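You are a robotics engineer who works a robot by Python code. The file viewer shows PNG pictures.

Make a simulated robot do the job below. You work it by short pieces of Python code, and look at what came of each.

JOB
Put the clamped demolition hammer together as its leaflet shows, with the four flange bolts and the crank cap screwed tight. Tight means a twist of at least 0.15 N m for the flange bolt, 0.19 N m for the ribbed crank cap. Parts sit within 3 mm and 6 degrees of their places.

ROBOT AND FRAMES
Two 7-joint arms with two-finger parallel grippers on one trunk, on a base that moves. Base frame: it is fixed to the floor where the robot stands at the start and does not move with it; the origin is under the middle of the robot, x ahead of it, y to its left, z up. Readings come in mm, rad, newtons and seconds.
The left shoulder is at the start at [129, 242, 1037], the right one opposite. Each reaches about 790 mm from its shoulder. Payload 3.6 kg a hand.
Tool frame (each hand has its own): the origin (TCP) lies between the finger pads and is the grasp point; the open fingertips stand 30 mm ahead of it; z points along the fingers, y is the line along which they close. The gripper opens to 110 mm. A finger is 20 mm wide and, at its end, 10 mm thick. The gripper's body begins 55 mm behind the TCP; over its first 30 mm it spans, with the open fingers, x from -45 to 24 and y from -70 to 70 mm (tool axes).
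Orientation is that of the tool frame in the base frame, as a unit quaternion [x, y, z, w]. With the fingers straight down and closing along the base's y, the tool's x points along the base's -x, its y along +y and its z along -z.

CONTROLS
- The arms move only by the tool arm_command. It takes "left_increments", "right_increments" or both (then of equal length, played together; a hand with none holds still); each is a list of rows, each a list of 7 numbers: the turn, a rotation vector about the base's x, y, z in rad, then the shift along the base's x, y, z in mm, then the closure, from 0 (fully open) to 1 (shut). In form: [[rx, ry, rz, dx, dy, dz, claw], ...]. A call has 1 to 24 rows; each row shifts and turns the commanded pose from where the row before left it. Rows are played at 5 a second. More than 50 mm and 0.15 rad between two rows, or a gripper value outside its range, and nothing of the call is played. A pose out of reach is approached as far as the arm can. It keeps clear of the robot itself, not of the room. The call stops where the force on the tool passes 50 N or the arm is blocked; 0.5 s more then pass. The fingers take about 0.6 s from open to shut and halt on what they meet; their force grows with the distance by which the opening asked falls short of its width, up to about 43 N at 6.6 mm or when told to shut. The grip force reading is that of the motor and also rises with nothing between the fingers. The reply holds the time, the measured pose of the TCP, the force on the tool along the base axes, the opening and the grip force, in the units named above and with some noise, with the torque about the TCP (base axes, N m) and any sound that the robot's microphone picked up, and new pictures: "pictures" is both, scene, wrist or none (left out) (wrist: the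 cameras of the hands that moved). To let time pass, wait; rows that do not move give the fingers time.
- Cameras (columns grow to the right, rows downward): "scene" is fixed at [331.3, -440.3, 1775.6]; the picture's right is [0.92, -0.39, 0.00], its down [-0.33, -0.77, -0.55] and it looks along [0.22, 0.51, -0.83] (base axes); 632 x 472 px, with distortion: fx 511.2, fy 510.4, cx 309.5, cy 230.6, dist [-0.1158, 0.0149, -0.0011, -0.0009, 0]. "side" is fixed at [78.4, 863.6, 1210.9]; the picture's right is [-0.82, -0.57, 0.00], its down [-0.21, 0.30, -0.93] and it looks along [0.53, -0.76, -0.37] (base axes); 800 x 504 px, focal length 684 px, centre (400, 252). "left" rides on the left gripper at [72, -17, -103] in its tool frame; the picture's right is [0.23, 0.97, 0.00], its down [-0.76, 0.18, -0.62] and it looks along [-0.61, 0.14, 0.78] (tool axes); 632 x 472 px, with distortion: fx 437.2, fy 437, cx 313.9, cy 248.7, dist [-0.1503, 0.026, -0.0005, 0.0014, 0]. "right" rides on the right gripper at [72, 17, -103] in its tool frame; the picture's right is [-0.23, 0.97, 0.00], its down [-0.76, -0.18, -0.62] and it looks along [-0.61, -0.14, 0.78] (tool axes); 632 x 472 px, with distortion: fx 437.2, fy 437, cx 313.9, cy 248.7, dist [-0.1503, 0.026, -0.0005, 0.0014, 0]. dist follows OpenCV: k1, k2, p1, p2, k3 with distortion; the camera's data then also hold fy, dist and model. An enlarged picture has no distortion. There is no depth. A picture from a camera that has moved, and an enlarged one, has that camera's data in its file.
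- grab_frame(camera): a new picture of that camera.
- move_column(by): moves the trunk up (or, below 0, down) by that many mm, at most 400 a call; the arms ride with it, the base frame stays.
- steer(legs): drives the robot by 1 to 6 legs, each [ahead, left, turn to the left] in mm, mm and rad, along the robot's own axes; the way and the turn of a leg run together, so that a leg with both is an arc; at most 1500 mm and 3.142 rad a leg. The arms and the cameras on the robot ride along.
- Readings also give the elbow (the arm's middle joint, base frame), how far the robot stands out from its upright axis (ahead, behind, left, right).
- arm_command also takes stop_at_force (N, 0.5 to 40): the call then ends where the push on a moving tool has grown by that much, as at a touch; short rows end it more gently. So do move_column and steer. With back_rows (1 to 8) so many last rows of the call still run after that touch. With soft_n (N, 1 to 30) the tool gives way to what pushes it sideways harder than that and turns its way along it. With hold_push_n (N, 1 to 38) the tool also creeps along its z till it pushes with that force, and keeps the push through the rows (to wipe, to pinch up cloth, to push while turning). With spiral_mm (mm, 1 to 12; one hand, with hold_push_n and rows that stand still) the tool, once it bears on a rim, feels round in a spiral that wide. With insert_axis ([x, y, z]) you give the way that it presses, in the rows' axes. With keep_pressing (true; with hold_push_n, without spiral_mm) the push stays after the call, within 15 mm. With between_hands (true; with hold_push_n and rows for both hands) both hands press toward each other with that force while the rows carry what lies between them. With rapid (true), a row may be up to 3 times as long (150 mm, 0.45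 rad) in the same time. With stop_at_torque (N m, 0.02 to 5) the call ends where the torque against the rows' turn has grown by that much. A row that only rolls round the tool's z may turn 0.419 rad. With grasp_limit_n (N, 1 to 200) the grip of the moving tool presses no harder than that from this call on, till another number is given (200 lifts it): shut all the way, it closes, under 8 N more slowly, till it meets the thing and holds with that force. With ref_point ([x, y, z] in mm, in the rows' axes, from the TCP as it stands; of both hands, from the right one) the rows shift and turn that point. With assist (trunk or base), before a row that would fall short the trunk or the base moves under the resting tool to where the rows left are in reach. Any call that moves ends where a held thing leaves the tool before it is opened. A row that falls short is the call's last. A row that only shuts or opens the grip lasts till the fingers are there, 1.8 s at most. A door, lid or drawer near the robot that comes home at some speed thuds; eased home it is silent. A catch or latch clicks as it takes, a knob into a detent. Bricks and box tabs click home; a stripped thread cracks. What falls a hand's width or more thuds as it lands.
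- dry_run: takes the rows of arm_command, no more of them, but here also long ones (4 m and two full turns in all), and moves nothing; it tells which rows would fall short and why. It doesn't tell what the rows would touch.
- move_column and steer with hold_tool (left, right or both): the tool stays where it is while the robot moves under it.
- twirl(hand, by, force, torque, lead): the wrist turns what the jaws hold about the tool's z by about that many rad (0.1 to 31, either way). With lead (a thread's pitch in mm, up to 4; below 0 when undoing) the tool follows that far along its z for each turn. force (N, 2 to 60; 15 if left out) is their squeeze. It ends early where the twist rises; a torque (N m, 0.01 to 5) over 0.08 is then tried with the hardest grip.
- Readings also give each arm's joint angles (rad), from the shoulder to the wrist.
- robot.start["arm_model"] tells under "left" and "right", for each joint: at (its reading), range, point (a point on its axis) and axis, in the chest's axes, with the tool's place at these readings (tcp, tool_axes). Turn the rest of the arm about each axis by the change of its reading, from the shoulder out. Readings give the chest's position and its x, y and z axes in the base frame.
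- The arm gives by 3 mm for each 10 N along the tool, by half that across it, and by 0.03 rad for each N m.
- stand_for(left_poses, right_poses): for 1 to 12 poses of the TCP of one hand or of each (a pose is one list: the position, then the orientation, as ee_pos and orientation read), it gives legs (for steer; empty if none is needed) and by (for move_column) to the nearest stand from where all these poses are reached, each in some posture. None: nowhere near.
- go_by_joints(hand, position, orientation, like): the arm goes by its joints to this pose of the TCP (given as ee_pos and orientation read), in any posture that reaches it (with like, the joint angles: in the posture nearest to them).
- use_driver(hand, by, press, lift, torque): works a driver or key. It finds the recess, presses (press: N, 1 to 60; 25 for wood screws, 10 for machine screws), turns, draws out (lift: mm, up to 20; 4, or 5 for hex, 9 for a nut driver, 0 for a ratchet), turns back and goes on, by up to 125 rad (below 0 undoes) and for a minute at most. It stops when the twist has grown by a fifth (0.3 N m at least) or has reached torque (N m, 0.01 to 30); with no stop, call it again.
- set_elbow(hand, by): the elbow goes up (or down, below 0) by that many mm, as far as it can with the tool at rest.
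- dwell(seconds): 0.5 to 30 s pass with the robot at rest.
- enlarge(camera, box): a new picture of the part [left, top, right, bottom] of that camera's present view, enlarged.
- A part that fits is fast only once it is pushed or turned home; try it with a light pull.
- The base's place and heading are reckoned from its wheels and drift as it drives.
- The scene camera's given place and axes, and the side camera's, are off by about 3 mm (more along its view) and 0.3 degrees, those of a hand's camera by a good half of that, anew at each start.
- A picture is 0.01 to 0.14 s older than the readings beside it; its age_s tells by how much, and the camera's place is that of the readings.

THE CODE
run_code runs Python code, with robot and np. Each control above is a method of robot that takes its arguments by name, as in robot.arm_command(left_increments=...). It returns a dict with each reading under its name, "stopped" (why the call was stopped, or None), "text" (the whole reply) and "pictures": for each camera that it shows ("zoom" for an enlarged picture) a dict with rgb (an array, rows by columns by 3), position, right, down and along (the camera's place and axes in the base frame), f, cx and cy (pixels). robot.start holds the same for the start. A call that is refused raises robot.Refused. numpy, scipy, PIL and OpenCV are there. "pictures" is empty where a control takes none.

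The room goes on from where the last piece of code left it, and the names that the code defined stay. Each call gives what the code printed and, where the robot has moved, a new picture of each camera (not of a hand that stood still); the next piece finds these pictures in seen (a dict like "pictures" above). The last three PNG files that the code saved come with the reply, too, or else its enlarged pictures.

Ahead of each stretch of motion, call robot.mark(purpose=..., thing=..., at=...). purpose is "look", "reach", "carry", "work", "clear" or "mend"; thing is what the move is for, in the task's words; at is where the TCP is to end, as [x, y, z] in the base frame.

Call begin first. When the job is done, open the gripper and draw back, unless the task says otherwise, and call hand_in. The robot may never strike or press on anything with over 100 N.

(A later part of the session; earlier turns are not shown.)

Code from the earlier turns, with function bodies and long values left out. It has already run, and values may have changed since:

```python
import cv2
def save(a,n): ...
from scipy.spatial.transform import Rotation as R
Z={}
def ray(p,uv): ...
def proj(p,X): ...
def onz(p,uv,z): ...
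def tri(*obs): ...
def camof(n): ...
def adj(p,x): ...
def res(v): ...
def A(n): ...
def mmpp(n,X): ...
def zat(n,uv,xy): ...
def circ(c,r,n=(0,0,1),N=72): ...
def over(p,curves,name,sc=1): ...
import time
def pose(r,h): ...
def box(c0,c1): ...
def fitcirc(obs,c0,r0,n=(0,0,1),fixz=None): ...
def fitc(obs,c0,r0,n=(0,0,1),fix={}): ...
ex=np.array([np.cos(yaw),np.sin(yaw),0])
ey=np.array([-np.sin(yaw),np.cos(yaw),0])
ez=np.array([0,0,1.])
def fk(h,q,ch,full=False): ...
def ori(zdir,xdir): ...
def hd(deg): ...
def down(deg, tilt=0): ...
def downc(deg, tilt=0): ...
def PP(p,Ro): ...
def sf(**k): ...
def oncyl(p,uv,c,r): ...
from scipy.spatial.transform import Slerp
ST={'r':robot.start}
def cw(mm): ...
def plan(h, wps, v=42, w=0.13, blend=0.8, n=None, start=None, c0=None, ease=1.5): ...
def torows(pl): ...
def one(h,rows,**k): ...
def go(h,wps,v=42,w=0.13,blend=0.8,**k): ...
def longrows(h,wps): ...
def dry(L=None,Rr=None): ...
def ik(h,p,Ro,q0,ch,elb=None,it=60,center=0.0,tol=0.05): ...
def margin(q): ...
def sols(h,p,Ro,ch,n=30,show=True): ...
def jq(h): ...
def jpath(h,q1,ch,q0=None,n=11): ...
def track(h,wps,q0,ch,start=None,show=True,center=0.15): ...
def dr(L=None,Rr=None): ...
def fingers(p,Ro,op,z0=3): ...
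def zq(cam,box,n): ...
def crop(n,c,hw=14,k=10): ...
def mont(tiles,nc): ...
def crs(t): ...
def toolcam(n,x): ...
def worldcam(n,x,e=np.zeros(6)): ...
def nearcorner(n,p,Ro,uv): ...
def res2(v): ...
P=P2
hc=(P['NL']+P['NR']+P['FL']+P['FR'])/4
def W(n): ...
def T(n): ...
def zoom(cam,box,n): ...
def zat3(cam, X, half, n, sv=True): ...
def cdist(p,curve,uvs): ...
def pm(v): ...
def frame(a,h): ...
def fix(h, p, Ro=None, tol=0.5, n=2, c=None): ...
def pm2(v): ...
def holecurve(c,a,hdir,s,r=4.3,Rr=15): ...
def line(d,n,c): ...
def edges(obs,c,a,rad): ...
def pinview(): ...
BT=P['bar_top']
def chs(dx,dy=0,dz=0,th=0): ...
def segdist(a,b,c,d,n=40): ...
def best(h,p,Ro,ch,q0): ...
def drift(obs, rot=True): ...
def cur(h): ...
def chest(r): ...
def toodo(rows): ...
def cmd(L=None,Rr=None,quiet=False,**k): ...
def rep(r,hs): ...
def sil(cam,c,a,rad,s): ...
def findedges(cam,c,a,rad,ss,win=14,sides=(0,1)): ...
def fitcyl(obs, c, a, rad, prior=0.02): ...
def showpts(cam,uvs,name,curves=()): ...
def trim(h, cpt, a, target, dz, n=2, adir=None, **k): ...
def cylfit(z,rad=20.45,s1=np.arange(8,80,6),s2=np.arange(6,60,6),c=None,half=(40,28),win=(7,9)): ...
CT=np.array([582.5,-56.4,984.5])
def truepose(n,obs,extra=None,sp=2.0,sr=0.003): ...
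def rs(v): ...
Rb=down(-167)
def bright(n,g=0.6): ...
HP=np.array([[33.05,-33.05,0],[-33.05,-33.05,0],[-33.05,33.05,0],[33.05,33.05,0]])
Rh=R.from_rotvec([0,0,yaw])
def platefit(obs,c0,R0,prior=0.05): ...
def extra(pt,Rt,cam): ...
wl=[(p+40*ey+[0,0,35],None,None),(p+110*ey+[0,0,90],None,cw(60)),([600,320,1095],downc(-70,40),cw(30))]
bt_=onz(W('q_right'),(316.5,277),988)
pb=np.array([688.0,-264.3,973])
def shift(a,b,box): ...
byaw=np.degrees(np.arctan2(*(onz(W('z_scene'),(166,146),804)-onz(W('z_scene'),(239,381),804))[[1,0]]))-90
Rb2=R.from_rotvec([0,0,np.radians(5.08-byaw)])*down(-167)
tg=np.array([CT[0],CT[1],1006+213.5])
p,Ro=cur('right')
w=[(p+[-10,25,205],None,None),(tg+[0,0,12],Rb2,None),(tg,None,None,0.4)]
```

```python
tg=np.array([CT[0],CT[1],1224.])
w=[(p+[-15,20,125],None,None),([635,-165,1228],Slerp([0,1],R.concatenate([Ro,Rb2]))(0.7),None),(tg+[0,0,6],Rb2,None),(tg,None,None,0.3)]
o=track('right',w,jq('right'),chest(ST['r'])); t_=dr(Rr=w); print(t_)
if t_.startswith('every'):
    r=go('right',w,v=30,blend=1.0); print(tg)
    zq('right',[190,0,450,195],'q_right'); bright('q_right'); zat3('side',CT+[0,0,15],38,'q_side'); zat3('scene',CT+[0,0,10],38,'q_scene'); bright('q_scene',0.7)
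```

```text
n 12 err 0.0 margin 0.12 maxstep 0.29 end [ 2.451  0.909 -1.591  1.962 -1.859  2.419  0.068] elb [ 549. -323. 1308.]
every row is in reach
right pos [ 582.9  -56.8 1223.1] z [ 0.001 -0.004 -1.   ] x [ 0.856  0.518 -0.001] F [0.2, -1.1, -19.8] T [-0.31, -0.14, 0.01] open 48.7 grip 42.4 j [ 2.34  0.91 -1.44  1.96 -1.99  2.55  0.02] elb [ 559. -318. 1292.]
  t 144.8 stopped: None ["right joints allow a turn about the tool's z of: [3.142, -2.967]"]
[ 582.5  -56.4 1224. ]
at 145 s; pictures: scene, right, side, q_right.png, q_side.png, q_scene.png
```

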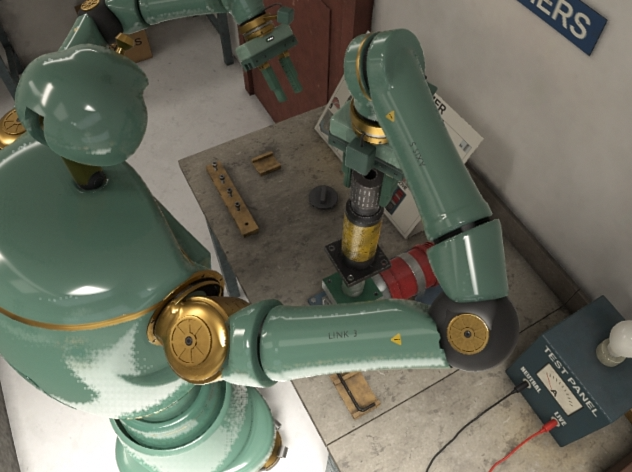

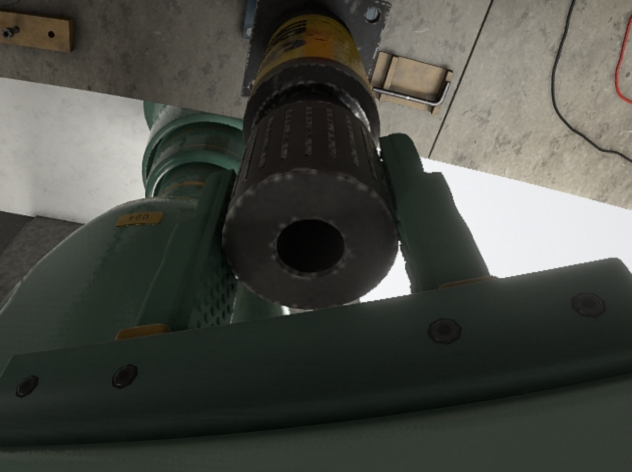

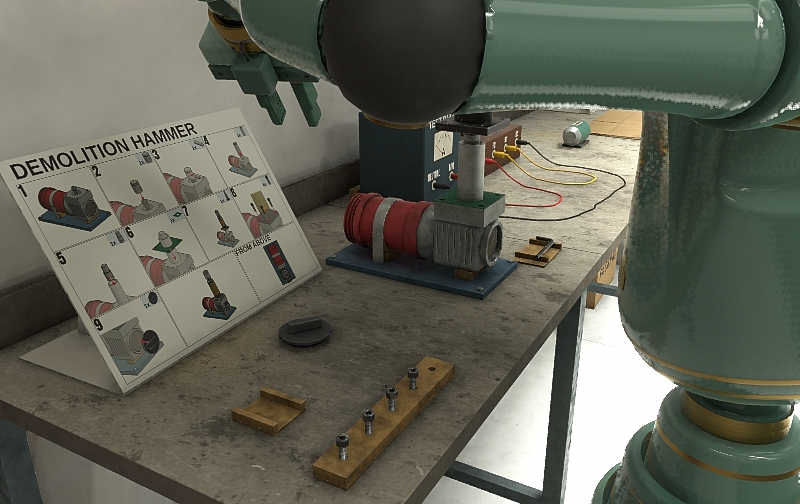

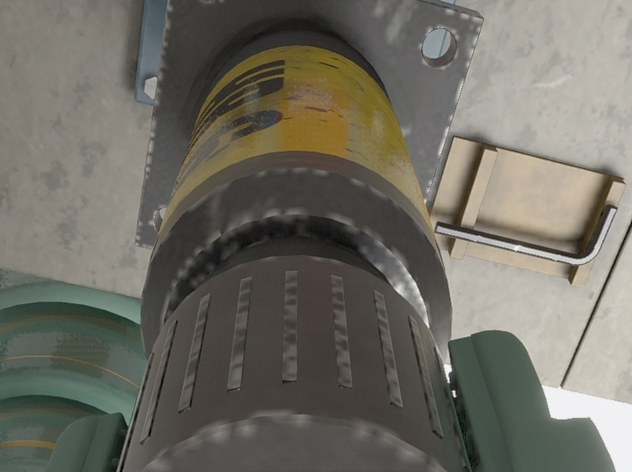

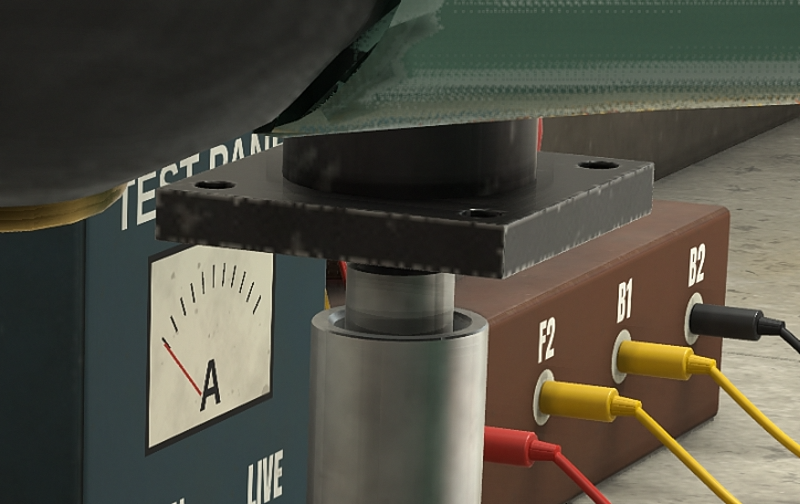

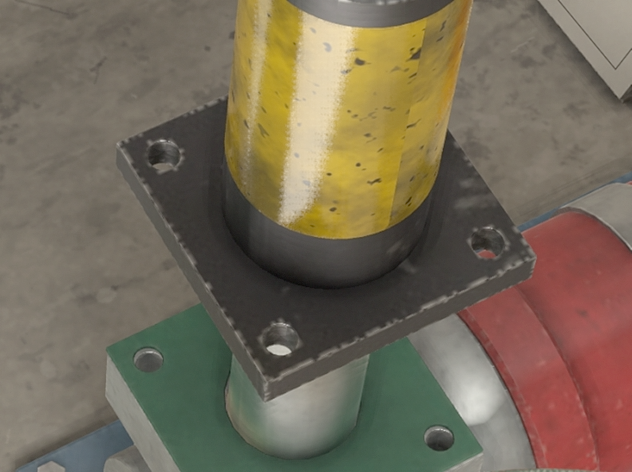

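```python
CP=HP/33.05*42.8
def bfit(sidepts,scenepts,z):
    idx={'FR':0,'NR':1,'NL':2,'FL':3}; obs=[]
    for n,d in(('q_side',sidepts),('q_scene',scenepts)):
        for k,uv in d.items(): obs.append((W(n),CP[idx[k[1:]]] if k[0]=='c' else HP[idx[k]],uv))
    c,Rr=platefit(obs,np.array([CT[0],CT[1],z]),Rh); print('centre',c-[CT[0],CT[1],0]); return c,Rr
bc,bR=bfit({'FL':(215,185),'NL':(482,212.5),'NR':(598,165),'cFL':(156,193),'cNL':(503,226),'cNR':(654,164)},{'NL':(165,155),'NR':(280,339.5),'FR':(488,242.5),'cNL':(116,143),'cNR':(263,378),'cFR':(536,257)},1019)
print('thick',zat('q_side',(503,279),bc+bR.apply(CP[2])))
E1=findedges(W('q_scene'),bc,ez,29,np.arange(25,90,8),win=8); print(fitcyl([(W('q_scene'),E1),(W('q_side'),[(283,150),(537,135),(536.5,170)])],bc,ez,29))
p,Ro=cur('right'); print('tcp-flange',p-bc)
```

```text
res [-1.   2.3 -1.3  1.5  0.6  0.2 -0.1 -2.4  0.3 -0.3  0.1 -2.  -2.2 -0.6 -1.  -0.7 -0.6  0.7 -0.1 -1.5  2.4  3.8  0.2 -0.4] turn [-0.28  0.33 -1.13]
centre [  -0.488   -0.175 1017.974]
thick (array([ 535.967,  -17.029, 1006.351]), np.float64(0.4525131271467087))
(array([ 582.041,  -56.659, 1017.974]), array([-0.001, -0.002,  1.   ]), np.float64(29.141229676028267), array([ 0.3,  0.1,  0.3,  0.1,  0. ,  0.3,  0.3,  0.1,  0.5,  0.3, -2.3,  0.3,  0. ,  0. ,  0. ,  0.2, -0. , -1.3, -1. , -1.3, -0.1]))
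tcp-flange [  0.919  -0.176 205.126]
at 145 s; pictures: none, as the robot has not moved
```

```python
r=cmd(Rr=[[0,0,np.radians(1.1)/3,0.13,0.05,-6,1.0]]*3)
zat3('side',CT+[0,0,5],38,'q_side'); zat3('scene',CT+[0,0,0],38,'q_scene'); bright('q_scene',0.7)
for n in('q_side','q_scene'):
    cam=W(n); cam['rgb']=np.clip(255*(cam['rgb']/255.)**0.7,0,255).astype(np.uint8); c=np.array([CT[0],CT[1],999.6])
    over(cam,[c+Rh.apply(np.r_[CP,CP[:1]])]+[circ(c+Rh.apply(x),4.5) for x in HP],n)
```

```text
right pos [ 584.   -56.2 1207.7] z [ 0.004 -0.001 -1.   ] x [0.847 0.532 0.003] F [-0.8, 1.3, -19.3] T [0.23, 0.11, 0.0] open 48.7 grip 42.8 j [ 2.28  0.92 -1.42  2.01 -1.98  2.5   0.05] elb [ 560. -323. 1283.]
  t 145.8 stopped: None ["right joints allow a turn about the tool's z of: [3.142, -3.142]"]
at 146 s; pictures: scene, right, side, q_side.png, q_scene.png
```

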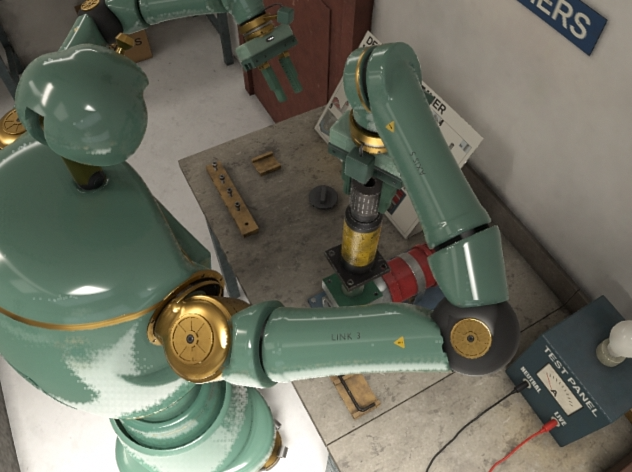

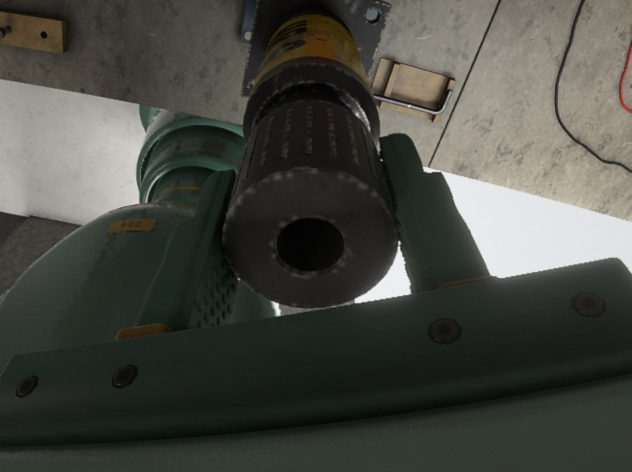

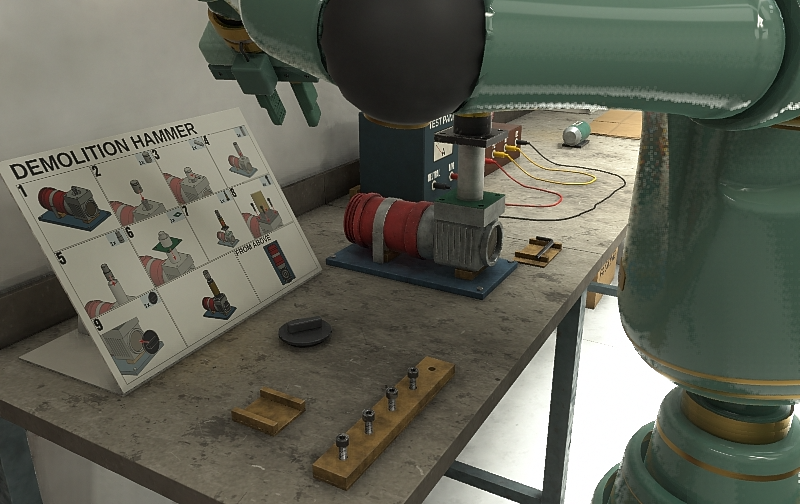

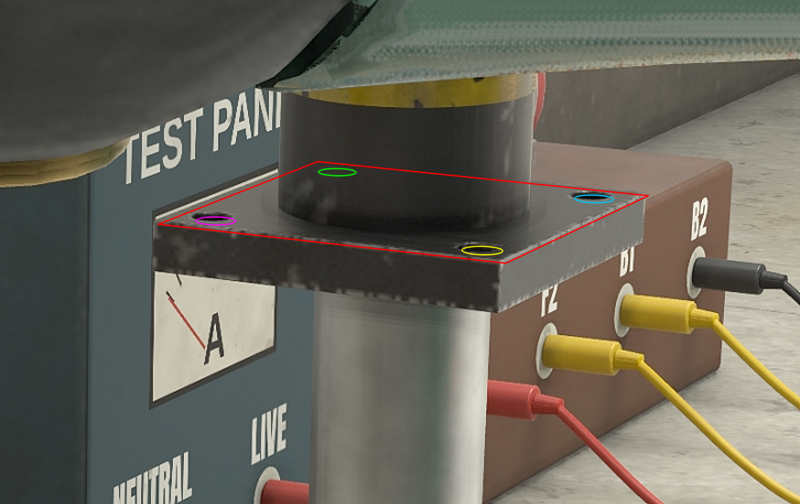

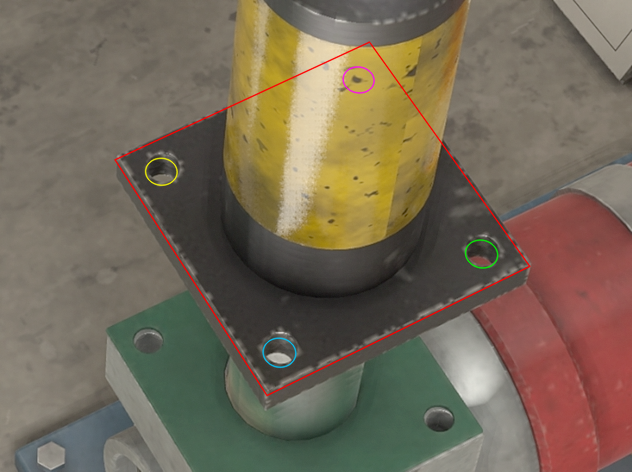

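```python
r=cmd(Rr=line([-0.4,-0.3,-2.5],1,1.0)+line([0,0,-6],2,1.0)+line([-0.2,-0.1,-76],16,1.0),stop_at_force=10)
def flangeview(z):
    zat3('side',hc+[0,0,12],32,'q_side'); zat3('scene',hc+[0,0,12],30,'q_scene')
    for n in('q_side','q_scene'):
        cam=W(n); cam['rgb']=np.clip(255*(cam['rgb']/255.)**0.7,0,255).astype(np.uint8); c=np.array([hc[0],hc[1],z])
        over(cam,[c+Rh.apply(np.r_[CP,CP[:1]])]+[circ(c+Rh.apply(x),4.5) for x in HP],n)
flangeview(914)
```

```text
right pos [ 581.8  -54.6 1120.6] z [-0.001 -0.002 -1.   ] x [ 0.848  0.53  -0.002] F [0.1, -0.1, -20.0] T [0.13, 0.14, 0.0] open 48.7 grip 42.1 j [ 2.04  1.   -1.39  2.2  -2.01  2.29  0.25] elb [ 570. -337. 1229.]
  t 150.0 stopped: None ["right joints allow a turn about the tool's z of: [2.967, -3.316]"]
at 150 s; pictures: scene, right, side, q_side.png, q_scene.png
```

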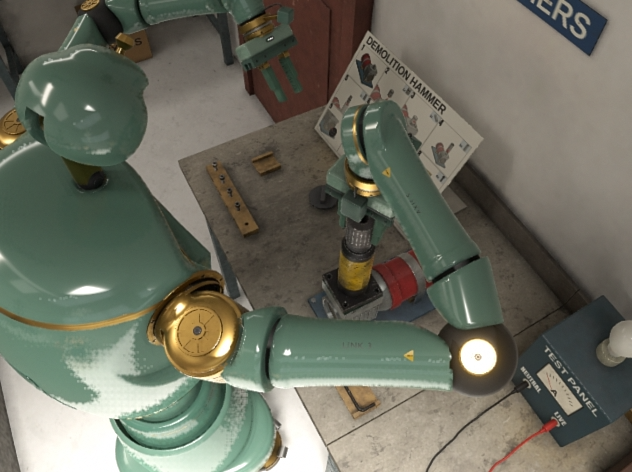

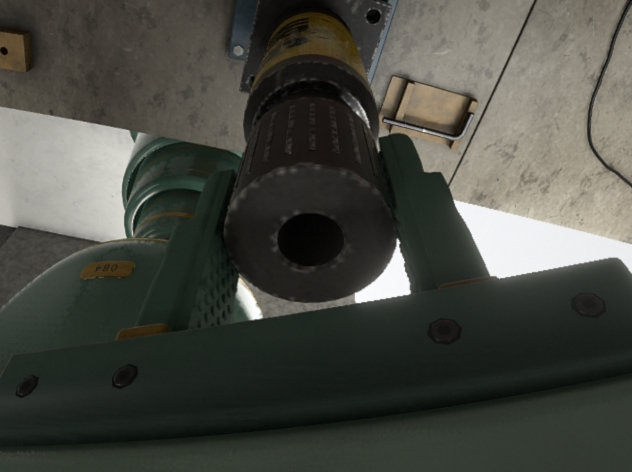

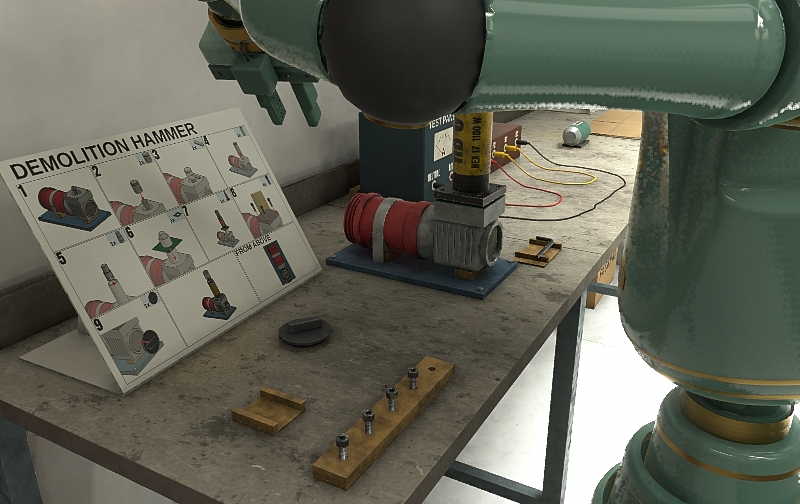

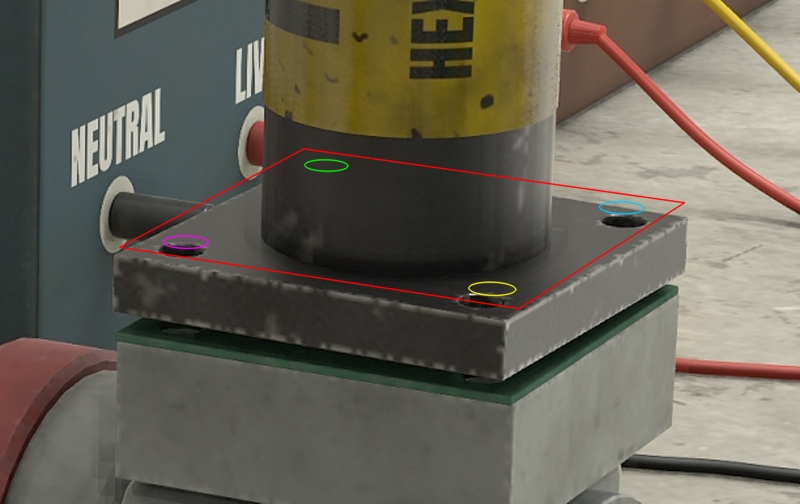

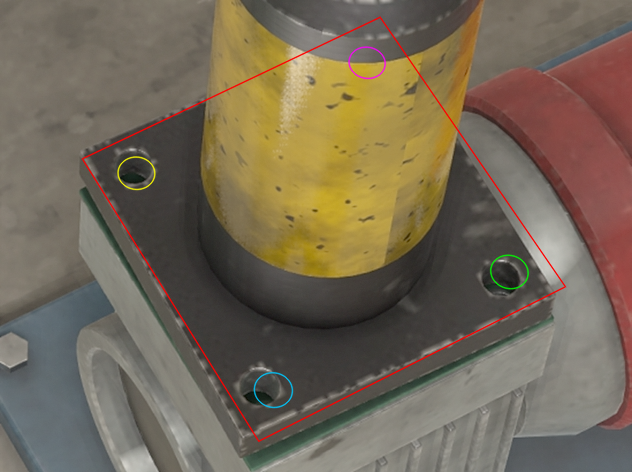

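```python
bc,bR=bfit({'FL':(182,249),'NL':(481,300),'NR':(624,220),'cFL':(113,255),'cNL':(505,321),'cNR':(687,216)},{'NL':(135,168.5),'NR':(261,387),'FR':(502,277),'cNL':(80,151),'cNR':(243,437),'cFR':(557,294)},912)
dy=-(bR*Rh.inv()).as_rotvec()[2]; print(np.degrees(dy),bc-hc)
d=(hc-bc)*[1,1,0]*0.7
r=cmd(Rr=[[0,0,float(dy)/2,float(d[0])/2,float(d[1])/2,-0.5,1.0]]*2)
flangeview(910.5)
```

```text
res [-1.   0.7  0.4  0.7 -0.5 -0.   1.4 -0.8  0.4  0.2  0.4 -0.3 -1.1 -1.8 -0.2 -0.1  0.1  0.5  0.7 -0.3  0.8  0.3  0.6  0.2] turn [-0.14 -0.15 -2.27]
centre [ -0.819   1.046 912.189]
2.2744037320429307 [-0.483  1.268 17.638]
right pos [ 581.7  -54.7 1120.4] z [ 0.001  0.002 -1.   ] x [0.825 0.565 0.003] F [-0.3, 0.6, -19.3] T [0.1, 0.01, 0.02] open 48.4 grip 41.8 j [ 2.04  1.   -1.39  2.2  -2.    2.28  0.21] elb [ 570. -334. 1229.]
  t 150.7 stopped: None ["right joints allow a turn about the tool's z of: [3.142, -3.316]"]
at 151 s; pictures: scene, side, q_side.png, q_scene.png
```

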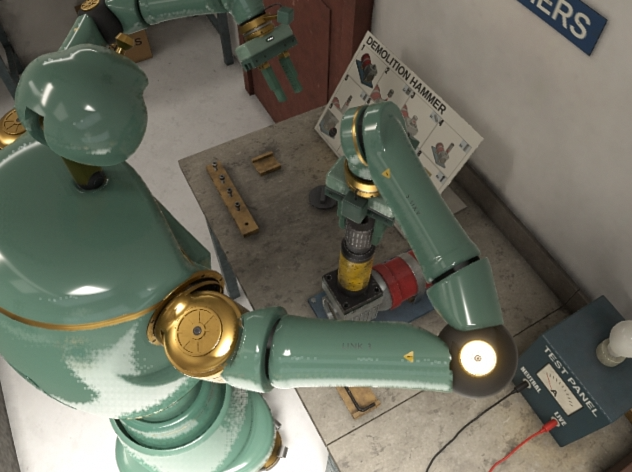

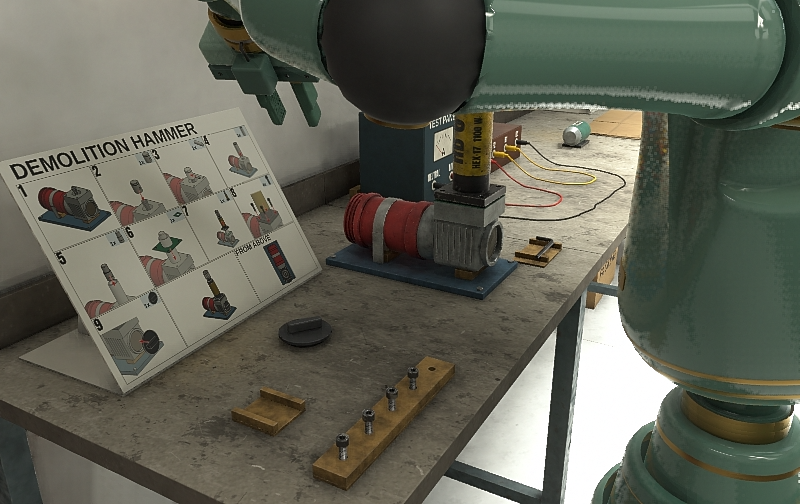

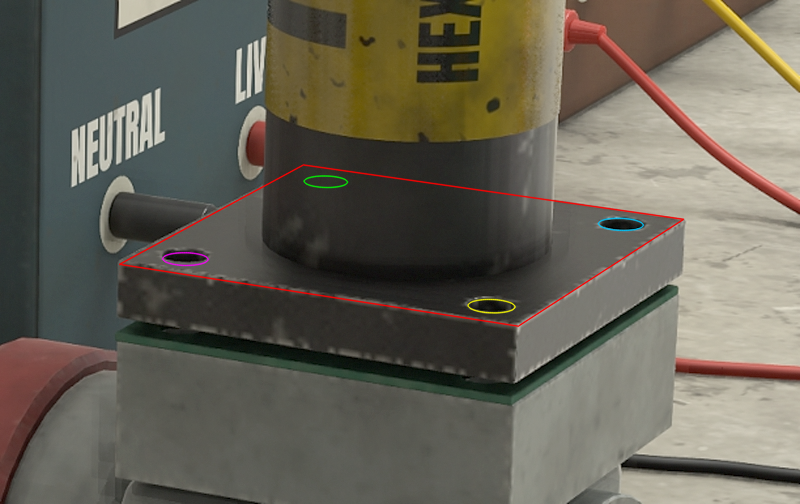

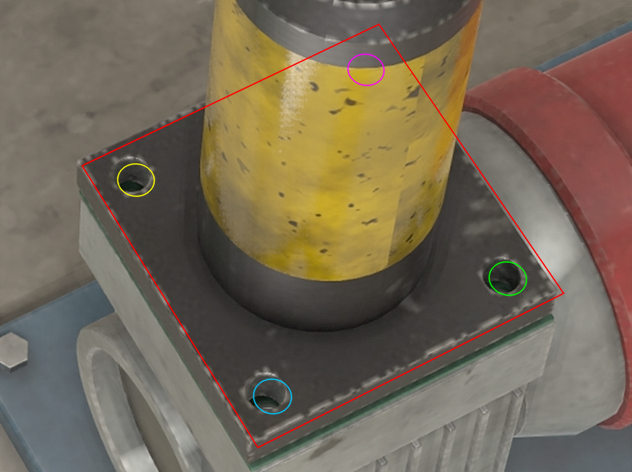

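```python
r=cmd(Rr=[[0,0,0.002,0.5,-0.75,-1,1.0]]+line([0,0,-8],4,1.0),stop_at_force=19)
flangeview(907.9)
```

```text
right pos [ 581.9  -55.7 1118.8] z [ 0.001  0.002 -1.   ] x [0.825 0.565 0.003] F [-0.7, -0.2, -15.3] T [-0.3, -0.15, 0.05] open 48.4 grip 41.2 j [ 2.04  1.01 -1.4   2.2  -2.01  2.28  0.21] elb [ 569. -333. 1229.]
  t 152.5 stopped: stopped in row 5 (right hand): the force on the tool changed by as much as was asked; the commanded pose now lies on the row's line, as far along as the tool got ["right joints allow a turn about the tool's z of: [3.142, -3.316]"]
at 152 s; pictures: scene, side, q_side.png, q_scene.png
```

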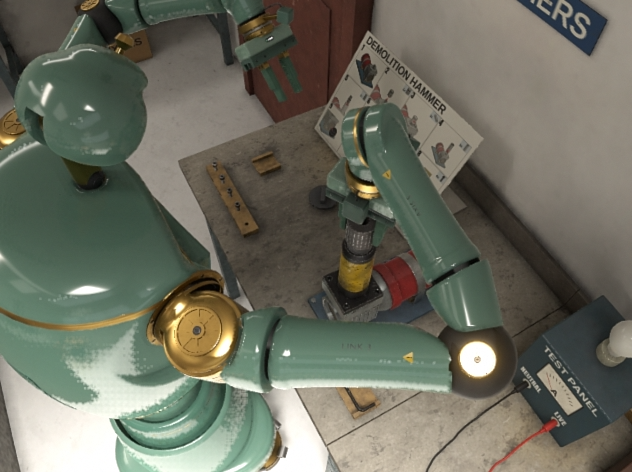

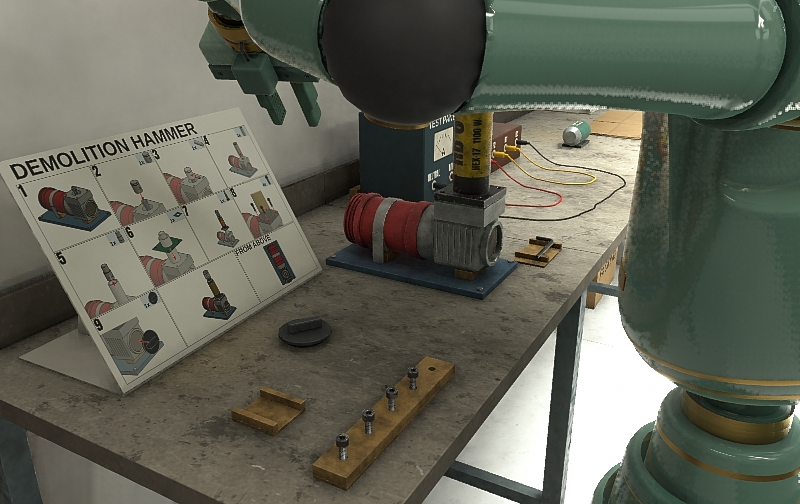

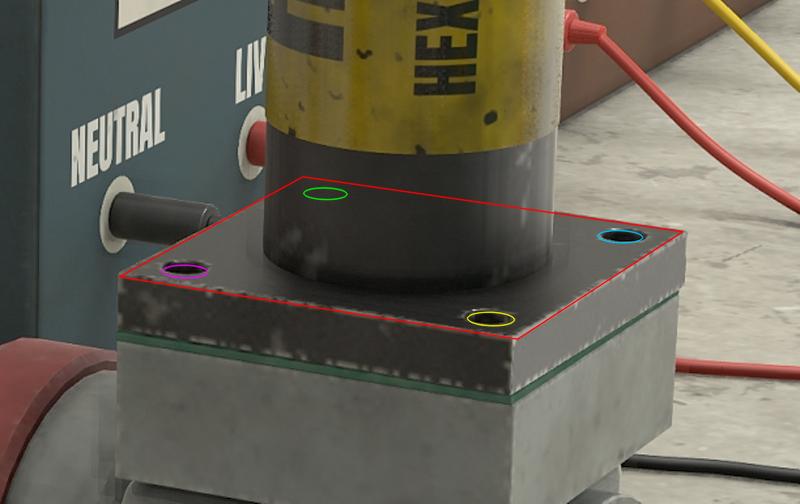

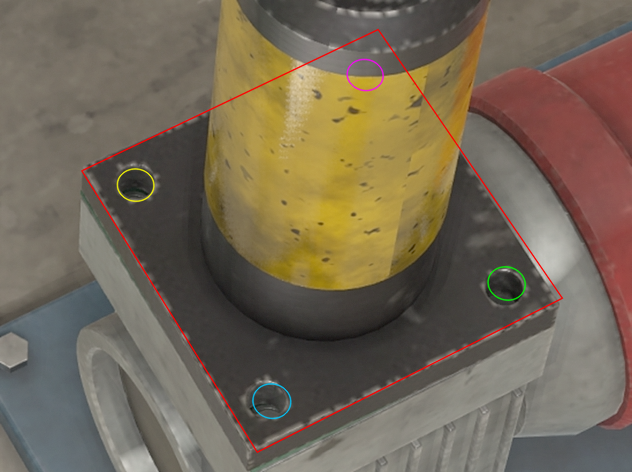

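```python
bc,bR=bfit({'FL':(185,268),'NL':(488.5,316.5),'NR':(624,236),'cFL':(118,275),'cNL':(513,340),'cNR':(686,232)},{'NL':(135,183),'NR':(268,400),'FR':(505.5,285),'cNL':(81,169),'cNR':(252,452),'cFR':(560,301)},908)
dy=-(bR*Rh.inv()).as_rotvec()[2]; print(np.degrees(dy),bc-hc)
r=cmd(Rr=[[0,0,float(dy),0,0,0,1.0],[0,0,0,0,0,-4,1.0]])
flangeview(908.1)
```

```text
res [ 0.1  0.8  0.   2.1 -1.3  0.1  1.  -1.2  1.1 -0.8 -0.2 -0.6  0.2 -0.2 -0.4  0.3 -0.5  0.7  0.7 -1.1  0.1 -0.8  0.5  0.1] turn [-0.13 -0.2  -0.91]
centre [ -0.608  -0.377 908.144]
0.9087420494041559 [-0.272 -0.155 13.593]
right pos [ 581.8  -55.7 1118.9] z [ 0.001  0.003 -1.   ] x [0.814 0.58  0.003] F [-0.4, 2.3, -4.1] T [-0.11, -0.07, -0.05] open 48.4 grip 40.8 j [ 2.04  1.01 -1.4   2.2  -2.01  2.28  0.19] elb [ 568. -336. 1229.]
  t 153.1 stopped: None ["right joints allow a turn about the tool's z of: [3.142, -3.142]"]
at 153 s; pictures: scene, side, q_side.png, q_scene.png
```

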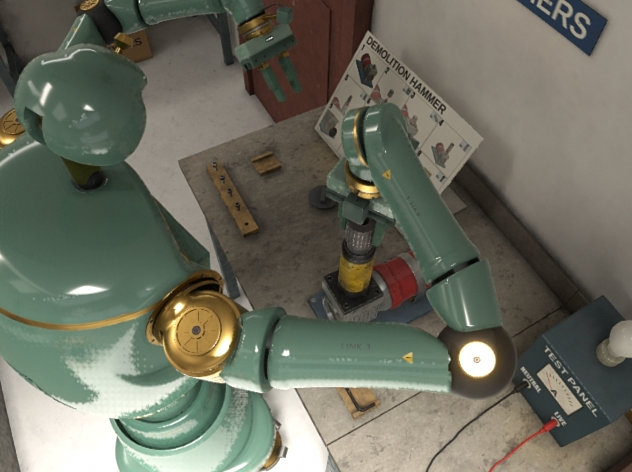

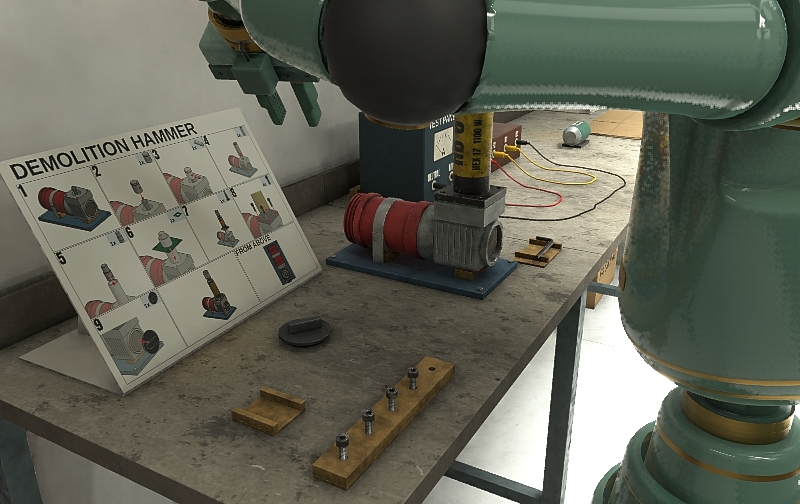

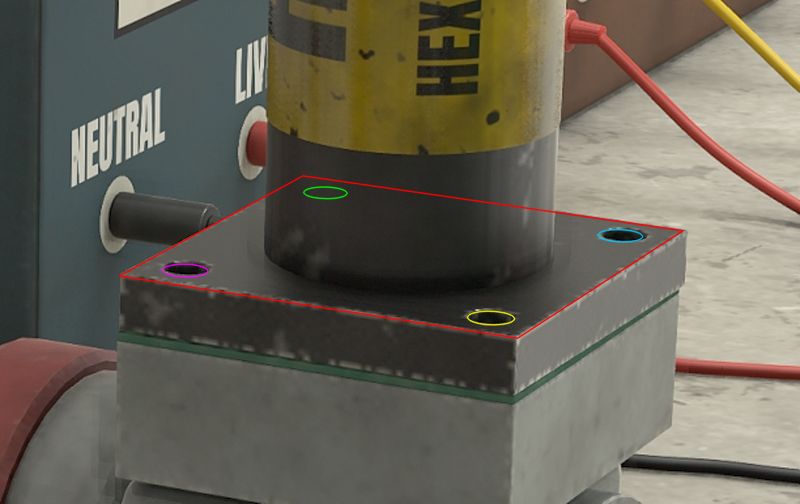

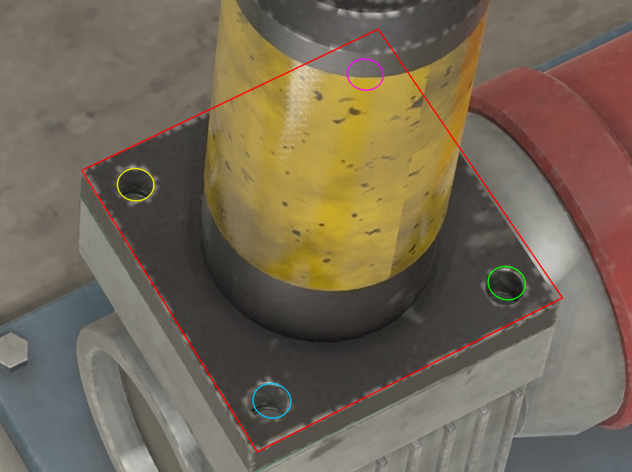

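```python
FZ=908.1
bcen=np.array([581.9,-56.9,FZ])
HOLE={k:hc*[1,1,0]+Rh.apply(x)+[0,0,FZ] for k,x in zip(('FR','NR','NL','FL'),HP)}
OUT={'FR':-39.9,'NR':-129.9,'NL':140.1,'FL':50.1}
def boxpts(lo,hi,st=6):
    ax=[np.linspace(l,h_,max(2,int((h_-l)/st)+1)) for l,h_ in zip(lo,hi)]; G=np.stack(np.meshgrid(*ax),-1).reshape(-1,3)
    return G[((G==lo)|(G==hi)).any(1)]
def handpts(h,g):
    F=[];B=[]
    for s in(1,-1):
        F+=[boxpts([-10,g/2,3],[10,g/2+10,30],3.3)*[1,s,1],boxpts([-10,g/2,-55],[10,g/2+16,3],6)*[1,s,1]]
    B+=[boxpts([-24,-58,-103],[24,58,-55],10),boxpts([-45,-18,-92],[-23,18,-55],9),boxpts([-38,-38,-140],[38,38,-103],19),boxpts([58,-22,-135],[102,22,-91],11)+[0,-19 if h=='left' else 19,0]]
    return np.vstack(F),np.vstack(B)
def sdbox(X,c,half,Rr=None):
    q=np.abs((X-c)@(Rh if Rr is None else Rr).as_matrix())-half; return np.linalg.norm(np.maximum(q,0),axis=1)+np.minimum(q.max(1),0)
def sdcyl(X,c,a,r,s0,s1):
    d=X-c; s=d@a; q=np.stack([np.linalg.norm(d-np.outer(s,a),axis=1)-r,np.abs(s-(s0+s1)/2)-(s1-s0)/2],1); return np.linalg.norm(np.maximum(q,0),axis=1)+np.minimum(q.max(1),0)
RACK={k:P[k].copy() for k in('b1','b2','b3','b4')}
def scene(X,rack=(),bolts=()):
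    o={'barrel':sdcyl(X,bcen,ez,29.3,0,217),'housing':sdbox(X,np.array([hc[0],hc[1],843.1]),np.array([44,43,65])),'motor':sdcyl(X,np.array([hc[0],hc[1],825.5]),ex,54,43,255),
       'table':sdbox(X,hc*[1,1,0]+148*ex+[0,0,740]-400*ey,np.array([325,1010,19.7])),'rack':sdbox(X,(RACK['b2']*[1,1,0])+[0,0,767.5],np.array([21,120,7.5]))}
    for k in rack: o[k]=sdcyl(X,RACK[k],ez,6.5,-24,0)
    for k in bolts: o[k]=sdcyl(X,HOLE[k],ez,6.5,0,14)
    return {k:v.min() for k,v in o.items()}
def clear(h,p,Ro,g,**k):
    F,B=handpts(h,g); a=scene(p+Ro.apply(F),**k); b=scene(p+Ro.apply(B),**k); ka=min(a,key=a.get); kb=min(b,key=b.get)
    return 'fingers: barrel %.1f, %s %.1f; body %s %.0f'%(a['barrel'],ka,a[ka],kb,b[kb])
def armclear(pts):
    s=np.linspace(0,1,12)[:,None]; fa=pts[3]+s*(pts[5]-pts[3]); ua=pts[1]+s*(pts[3]-pts[1])
    return min(min(scene(fa).values())-52,min(scene(ua).values())-58)
def bpose(head_bottom,hdg,t,a=3.5,up=1.0):
    Ro=downc(hdg,t); return np.array(head_bottom)+a*hd(hdg)+[0,0,up]-Ro.apply([-10,0,30]),Ro
def chest_at(x,y,th,k):
    c=np.array([111,0,1042.])*(1-k)+np.array([59.2,2,1171.])*k; l=np.radians(17.8*(1-k)+9.3*k); Rz=R.from_rotvec([0,0,th])
    return Rz.apply(c)+[x,y,0],(Rz*R.from_rotvec([0,l,0])).as_matrix()
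t=70
JOBS=[('left',RACK['b4']-[0,0,8],[-85,-60,-110]),('left',RACK['b3']-[0,0,8],[-85,-60,-110]),('left',HOLE['NL'],[-30]),('left',HOLE['NL'],[-75]),('left',HOLE['FL'],[-95]),('left',HOLE['FL'],[-140]),
      ('right',RACK['b1']-[0,0,8],[50,70,95]),('right',RACK['b2']-[0,0,8],[50,70,95]),('right',HOLE['NR'],[40]),('right',HOLE['NR'],[85]),('right',HOLE['FR'],[105]),('right',HOLE['FR'],[150])]
qs=np.array([1.4,0.9,-1.4,1.7,-1.3,1.2,-1.0])
def evalstand(st,verbose=False):
    ch=chest_at(*st); sc_=[]
    for h,X,hds in JOBS:
        b=None
        for hh_ in hds:
            p,Ro=bpose(X,hh_,t); q,err,pts=ik(h,p,Ro,qs,ch,center=0.3,it=35)
            tor=np.min([np.linalg.norm(np.cross(x-ch[0],ch[1][:,2])) for x in(pts[5],(pts[5]+pts[3])/2)])-190
            s=min(margin(q),armclear(pts)/100,tor/200)-err/20
            if b is None or s>b[0]: b=(s,hh_,q,pts,err,tor)
        sc_.append(b[0])
        if verbose: print(h,X.round(),b[1],'s %.2f'%b[0],b[2].round(2),'elb',b[3][3].round(),'clear %.0f torso %.0f'%(armclear(b[3]),b[5]))
    return np.array(sc_)
t0=time.time(); out=[]
for x in(0,70,140):
  for y in(40,130):
    for th in(0,0.25):
      for k in(0,1):
        s=evalstand((x,y,th,k)); out.append((s.min(),(x,y,th,k),s))
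out.sort(key=lambda o:-o[0])
for o in out[:8]: print(o[1],o[2].round(2))
print(time.time()-t0)
```

```text
(70, 40, 0, 0) [ 0.48  0.47 -5.05  0.29  0.83  0.36  0.13  0.17 -4.5   0.41  1.01 -7.81]
(140, 130, 0, 0) [ 0.4   0.45 -1.66  0.03  0.68  0.35 -0.11 -0.16 -8.78  0.31  0.79 -1.4 ]
(70, 130, 0.25, 0) [ 0.67  0.68 -3.87  0.42  0.25 -9.75  0.11  0.04 -3.86  0.45  0.87 -6.58]
(0, 40, 0, 0) [ 0.57  0.62 -6.05  0.56  0.78 -6.58  0.35  0.29  0.12  0.71  0.99 -9.95]
(70, 40, 0.25, 0) [  0.68   0.74  -4.85   0.57   0.5   -7.13   0.05   0.04 -10.95   0.26   0.78   0.02]
(140, 130, 0.25, 0) [  0.64   0.6   -5.65   0.25   0.38 -11.21  -0.46  -0.58  -7.58   0.24   0.65   0.01]
(0, 130, 0, 0) [  0.73   0.65  -1.98   0.69   0.55  -7.38   0.39   0.49   0.19   0.84   0.71 -11.28]
(70, 40, 0, 1) [  0.26   0.38 -10.53   0.65   0.76  -6.09   0.38   0.21   0.19   0.78   0.78 -11.28]
12.52257227897644
at 153 s; pictures: none, as the robot has not moved
```

```python
def scan(h,X,h0,rng_,t,ch,g=16,**k):
    p,Ro=bpose(X,h0,t); q0,err,pts=ik(h,p,Ro,qs,ch,center=0.3,it=60); rows={}
    for sg in(1,-1):
        q=q0.copy()
        for hh_ in np.arange(h0,h0+sg*(rng_+1),sg*5):
            p,Ro=bpose(X,hh_,t); q,err,pts=ik(h,p,Ro,q,ch,center=0.3,it=20); rows[hh_]=(q.copy(),err,pts,p,Ro)
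    for hh_ in sorted(rows)[::3]:
        q,err,pts,p,Ro=rows[hh_]; print('  %4d'%hh_,q.round(2),'err %.0f m %.2f'%(err,margin(q)),'elb',pts[3].round(),'arm %.0f'%armclear(pts),clear(h,p,Ro,g,**k))
ch=chest_at(60,50,0,0)
for h,k,h0 in(('left','NL',-60),('left','FL',-115),('right','NR',70),('right','FR',125)):
    print(k); scan(h,HOLE[k],h0,45,70,ch)
print('b1'); scan('right',RACK['b1']-[0,0,8],65,30,70,ch,g=24,rack=['b2','b3','b4'])
print('b4'); scan('left',RACK['b4']-[0,0,8],-80,30,70,ch,g=24,rack=['b2','b3','b1'])
```

```text
NL
  -105 [ 1.5   0.49 -1.21  1.75 -1.28  1.02 -1.19] err 0 m 0.76 elb [461. 415. 940.] arm 107 fingers: barrel -3.2, barrel -3.2; body housing 50
   -90 [ 1.5   0.58 -1.26  1.98 -1.59  0.7  -0.62] err 0 m 0.53 elb [449. 441. 942.] arm 109 fingers: barrel -2.7, barrel -2.7; body barrel 66
   -75 [ 1.38  0.57 -1.17  2.17 -2.31  0.79  0.03] err 0 m 0.34 elb [437. 438. 913.] arm 80 fingers: barrel 0.1, barrel 0.1; body housing 71
   -60 [ 1.28  0.48 -1.14  2.3  -2.86  1.13  0.35] err 11 m 0.00 elb [434. 414. 883.] arm 50 fingers: barrel 4.4, housing 1.0; body housing 69
   -45 [ 2.27  0.29 -2.04  2.42 -2.86  1.33  1.61] err 176 m 0.00 elb [ 477.  356. 1142.] arm 169 fingers: barrel 7.2, housing 1.0; body housing 69
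   -30 [ 2.86 -0.32 -2.32  2.36 -2.86  1.36  2.46] err 92 m 0.00 elb [ 366.  173. 1266.] arm 157 fingers: barrel 6.3, housing 1.0; body housing 69
   -15 [ 2.68 -0.29 -2.14  2.24 -2.86  1.66  2.1 ] err 3 m 0.00 elb [ 404.  178. 1234.] arm 153 fingers: barrel 2.6, housing 1.0; body housing 69
FL
  -160 [ 1.98 -0.35 -1.68  0.04 -1.32  2.72 -3.  ] err 184 m 0.00 elb [ 471.  157. 1060.] arm 92 fingers: barrel 1.7, housing 1.0; body motor 35
  -145 [ 1.87 -0.31 -1.74  0.03 -1.4   2.72 -3.  ] err 63 m 0.00 elb [ 477.  168. 1028.] arm 110 fingers: barrel 5.9, housing 1.0; body motor 47
  -130 [ 1.73  0.1  -1.38  0.8  -1.21  1.94 -2.18] err 0 m 0.50 elb [500. 293. 994.] arm 136 fingers: barrel 8.3, housing 1.0; body motor 57
  -115 [ 1.62  0.3  -1.26  1.22 -1.16  1.46 -1.71] err 0 m 0.71 elb [487. 358. 966.] arm 134 fingers: barrel 5.9, housing 1.0; body housing 69
  -100 [ 1.56  0.45 -1.23  1.53 -1.21  1.05 -1.3 ] err 0 m 0.85 elb [471. 402. 953.] arm 120 fingers: barrel 1.7, housing 1.0; body housing 71
   -85 [ 1.58  0.55 -1.31  1.78 -1.43  0.67 -0.75] err 0 m 0.73 elb [459. 432. 960.] arm 127 fingers: barrel -1.7, barrel -1.7; body barrel 69
   -70 [ 1.61  0.59 -1.39  1.98 -2.19  0.56  0.15] err 0 m 0.53 elb [456. 441. 967.] arm 134 fingers: barrel -2.9, barrel -2.9; body housing 56
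NR
    25 [ 1.25  1.14 -1.12  2.51 -2.86  1.43  0.88] err 203 m 0.00 elb [ 320. -465.  956.] arm 115 fingers: barrel 2.4, housing 1.0; body housing 69
    40 [ 0.68  1.11 -0.46  2.51 -2.73  0.97  0.37] err 62 m 0.00 elb [ 268. -466.  905.] arm 141 fingers: barrel 6.0, housing 1.0; body housing 69
    55 [ 1.23  1.36 -1.06  2.45 -2.09  0.44  0.14] err 0 m 0.07 elb [ 269. -492.  994.] arm 152 fingers: barrel 6.8, housing 1.0; body housing 69
    70 [ 1.24  1.31 -1.01  2.26 -1.21  0.59 -0.87] err 0 m 0.26 elb [ 282. -487.  986.] arm 153 fingers: barrel 4.0, housing 1.0; body housing 69
    85 [ 1.22  1.18 -0.93  2.05 -1.07  0.98 -1.31] err 0 m 0.46 elb [ 310. -472.  964.] arm 155 fingers: barrel -0.3, barrel -0.3; body housing 71
   100 [ 1.29  1.03 -0.94  1.84 -1.12  1.38 -1.6 ] err 0 m 0.68 elb [ 349. -448.  951.] arm 151 fingers: barrel -3.1, barrel -3.1; body barrel 65
   115 [ 1.42  0.89 -1.03  1.62 -1.2   1.75 -1.88] err 0 m 0.89 elb [ 389. -418.  952.] arm 140 fingers: barrel -3.6, barrel -3.6; body housing 50
FR
    80 [ 1.32  1.04 -0.99  1.86 -1.15  0.98 -1.25] err 0 m 0.66 elb [ 349. -449.  956.] arm 145 fingers: barrel -3.3, barrel -3.3; body housing 56
    95 [ 1.42  0.92 -1.05  1.61 -1.12  1.37 -1.61] err 0 m 0.90 elb [ 384. -424.  956.] arm 146 fingers: barrel -2.1, barrel -2.1; body barrel 68
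   110 [ 1.55  0.77 -1.17  1.35 -1.18  1.75 -1.95] err 0 m 1.05 elb [ 422. -390.  969.] arm 152 fingers: barrel 1.2, housing 1.0; body housing 71
   125 [ 1.7   0.6  -1.35  1.05 -1.3   2.17 -2.37] err 0 m 0.63 elb [ 459. -345.  992.] arm 147 fingers: barrel 5.4, housing 1.0; body housing 69
   140 [ 1.87  0.37 -1.77  0.7  -1.51  2.75 -3.  ] err 21 m 0.00 elb [ 491. -278. 1028.] arm 114 fingers: barrel 7.9, housing 1.0; body motor 57
   155 [ 2.03  0.1  -2.57  0.35 -1.62  2.86 -3.  ] err 295 m 0.00 elb [ 502. -206. 1058.] arm 64 fingers: barrel 5.6, housing 1.0; body motor 47
   170 [ 2.06 -0.01 -2.57  0.25 -1.76  2.86 -3.  ] err 339 m 0.00 elb [ 501. -173. 1066.] arm 27 fingers: barrel 1.5, housing 1.0; body motor 35
b1
    35 [ 2.39 -0.4  -2.21  1.94 -2.86  1.72  2.18] err 299 m 0.00 elb [ 441.  -48. 1157.] arm 59 fingers: barrel 312.0, rack 16.9; body table 28
    50 [ 2.54 -0.4  -2.3   2.09 -2.86  1.56  2.48] err 360 m 0.00 elb [ 421.  -50. 1192.] arm 89 fingers: barrel 296.4, rack 16.9; body table 28
    65 [ 2.51 -0.4  -2.37  2.16 -2.86  1.42  2.53] err 397 m 0.00 elb [ 427.  -51. 1184.] arm 81 fingers: barrel 284.9, rack 16.9; body rack 20
    80 [ 2.63 -0.4  -2.47  2.5  -2.86  2.4   3.  ] err 801 m 0.00 elb [ 411.  -53. 1210.] arm 107 fingers: barrel 278.4, rack 16.9; body rack 19
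    95 [ 2.39 -0.4  -2.57  2.51 -2.86  2.61  2.92] err 907 m 0.00 elb [ 447.  -55. 1152.] arm 51 fingers: barrel 277.5, rack 16.9; body rack 21
b4
  -110 [ 1.06  1.42 -1.15  1.43 -1.27  2.16 -2.83] err 0 m 0.17 elb [247. 596. 992.] arm 88 fingers: barrel 474.6, rack 17.3; body table 29
   -95 [ 1.15  1.58 -1.37  1.56 -0.9   1.79 -2.66] err 0 m 0.34 elb [ 213.  604. 1023.] arm 97 fingers: barrel 478.4, rack 17.3; body table 29
   -80 [ 1.18  1.72 -1.51  1.71 -0.6   1.47 -2.57] err 0 m 0.43 elb [ 178.  605. 1049.] arm 99 fingers: barrel 483.4, rack 17.3; body table 29
   -65 [ 1.3   1.85 -1.7   1.88 -0.36  1.16 -2.51] err 0 m 0.49 elb [ 139.  600. 1065.] arm 92 fingers: barrel 482.1, rack 17.3; body table 29
   -50 [ 1.47  1.98 -1.9   2.05 -0.16  0.85 -2.46] err 0 m 0.47 elb [  96.  589. 1067.] arm 83 fingers: barrel 477.3, rack 17.3; body table 29
at 153 s; pictures: none, as the robot has not moved
```

```python
ch=chest_at(30,120,0,0)
print(evalstand((30,120,0,0),True).round(2))
p,Ro=cur('right')
robot.mark(purpose='clear',thing='barrel',at=(p+[0,0,58]).tolist())
r=cmd(Rr=[[0]*6+[cw(68)]],quiet=True)
r=go('right',[(p+[0,0,58],None,None)],v=30)
zat3('side',hc+[0,0,12],32,'q_side'); zat3('scene',hc+[0,0,12],30,'q_scene'); bright('q_side',0.7); bright('q_scene',0.7)
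```

```text
left [443. 439. 791.] -85 s 0.63 [ 0.97  1.59 -1.21  1.82 -0.64  1.3  -2.37] elb [ 180.  674. 1026.] clear 99 torso 376
left [448. 391. 791.] -110 s 0.63 [ 1.12  1.28 -1.16  1.67 -1.1   1.74 -2.37] elb [251. 653. 966.] clear 68 torso 374
left [546. -27. 908.] -30 s -2.04 [ 2.67 -0.32 -2.22  2.05 -2.86  1.27  2.19] elb [ 375.  242. 1229.] clear 153 torso 14
left [546. -27. 908.] -75 s 0.53 [ 1.57  0.37 -1.37  1.93 -2.33  0.65  0.21] elb [448. 449. 951.] clear 118 torso 164
left [612. -21. 908.] -95 s 0.64 [ 1.59  0.24 -1.25  1.34 -1.28  0.94 -1.18] elb [459. 409. 955.] clear 122 torso 250
left [612. -21. 908.] -140 s -5.33 [ 1.88 -0.21 -1.45  0.35 -1.12  2.11 -2.42] elb [ 458.  267. 1040.] clear 153 torso 242
right [456. 295. 791.] 95 s 0.27 [ 1.35  0.31 -1.51  1.82 -1.79  0.47 -0.56] elb [ 425. -189.  884.] clear 27 torso 178
right [452. 343. 791.] 95 s 0.33 [ 1.37  0.16 -1.54  1.71 -1.88  0.45 -0.45] elb [ 433. -143.  885.] clear 33 torso 174
right [552. -92. 908.] 40 s 0.08 [ 1.22  1.51 -1.07  2.44 -2.47  0.4   0.6 ] elb [ 203. -432. 1020.] clear 152 torso 239
right [552. -92. 908.] 85 s 0.69 [ 1.32  1.25 -1.02  1.82 -0.94  1.2  -1.61] elb [ 271. -410.  984.] clear 155 torso 350
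right [618. -87. 908.] 105 s 0.88 [ 1.6   0.82 -1.2   1.15 -1.21  1.92 -2.12] elb [ 385. -332.  982.] clear 154 torso 384
right [618. -87. 908.] 150 s -12.83 [ 1.98  0.15 -2.46  0.12 -1.61  2.86 -3.  ] elb [ 471. -151. 1044.] clear 28 torso 343
[  0.63   0.63  -2.04   0.53   0.64  -5.33   0.27   0.33   0.08   0.69   0.88 -12.83]
right pos [ 582.   -54.8 1170.3] z [-0.003  0.001 -1.   ] x [ 0.812  0.584 -0.001] F [-0.5, 0.2, -0.2] T [0.0, 0.02, -0.04] open 68.2 grip 0.0 j [ 2.17  0.96 -1.4   2.09 -1.98  2.41  0.08] elb [ 568. -328. 1258.]
  t 156.4 stopped: None ["right joints allow a turn about the tool's z of: [3.142, -3.142]"]
at 156 s; pictures: scene, right, side, q_side.png, q_scene.png
```

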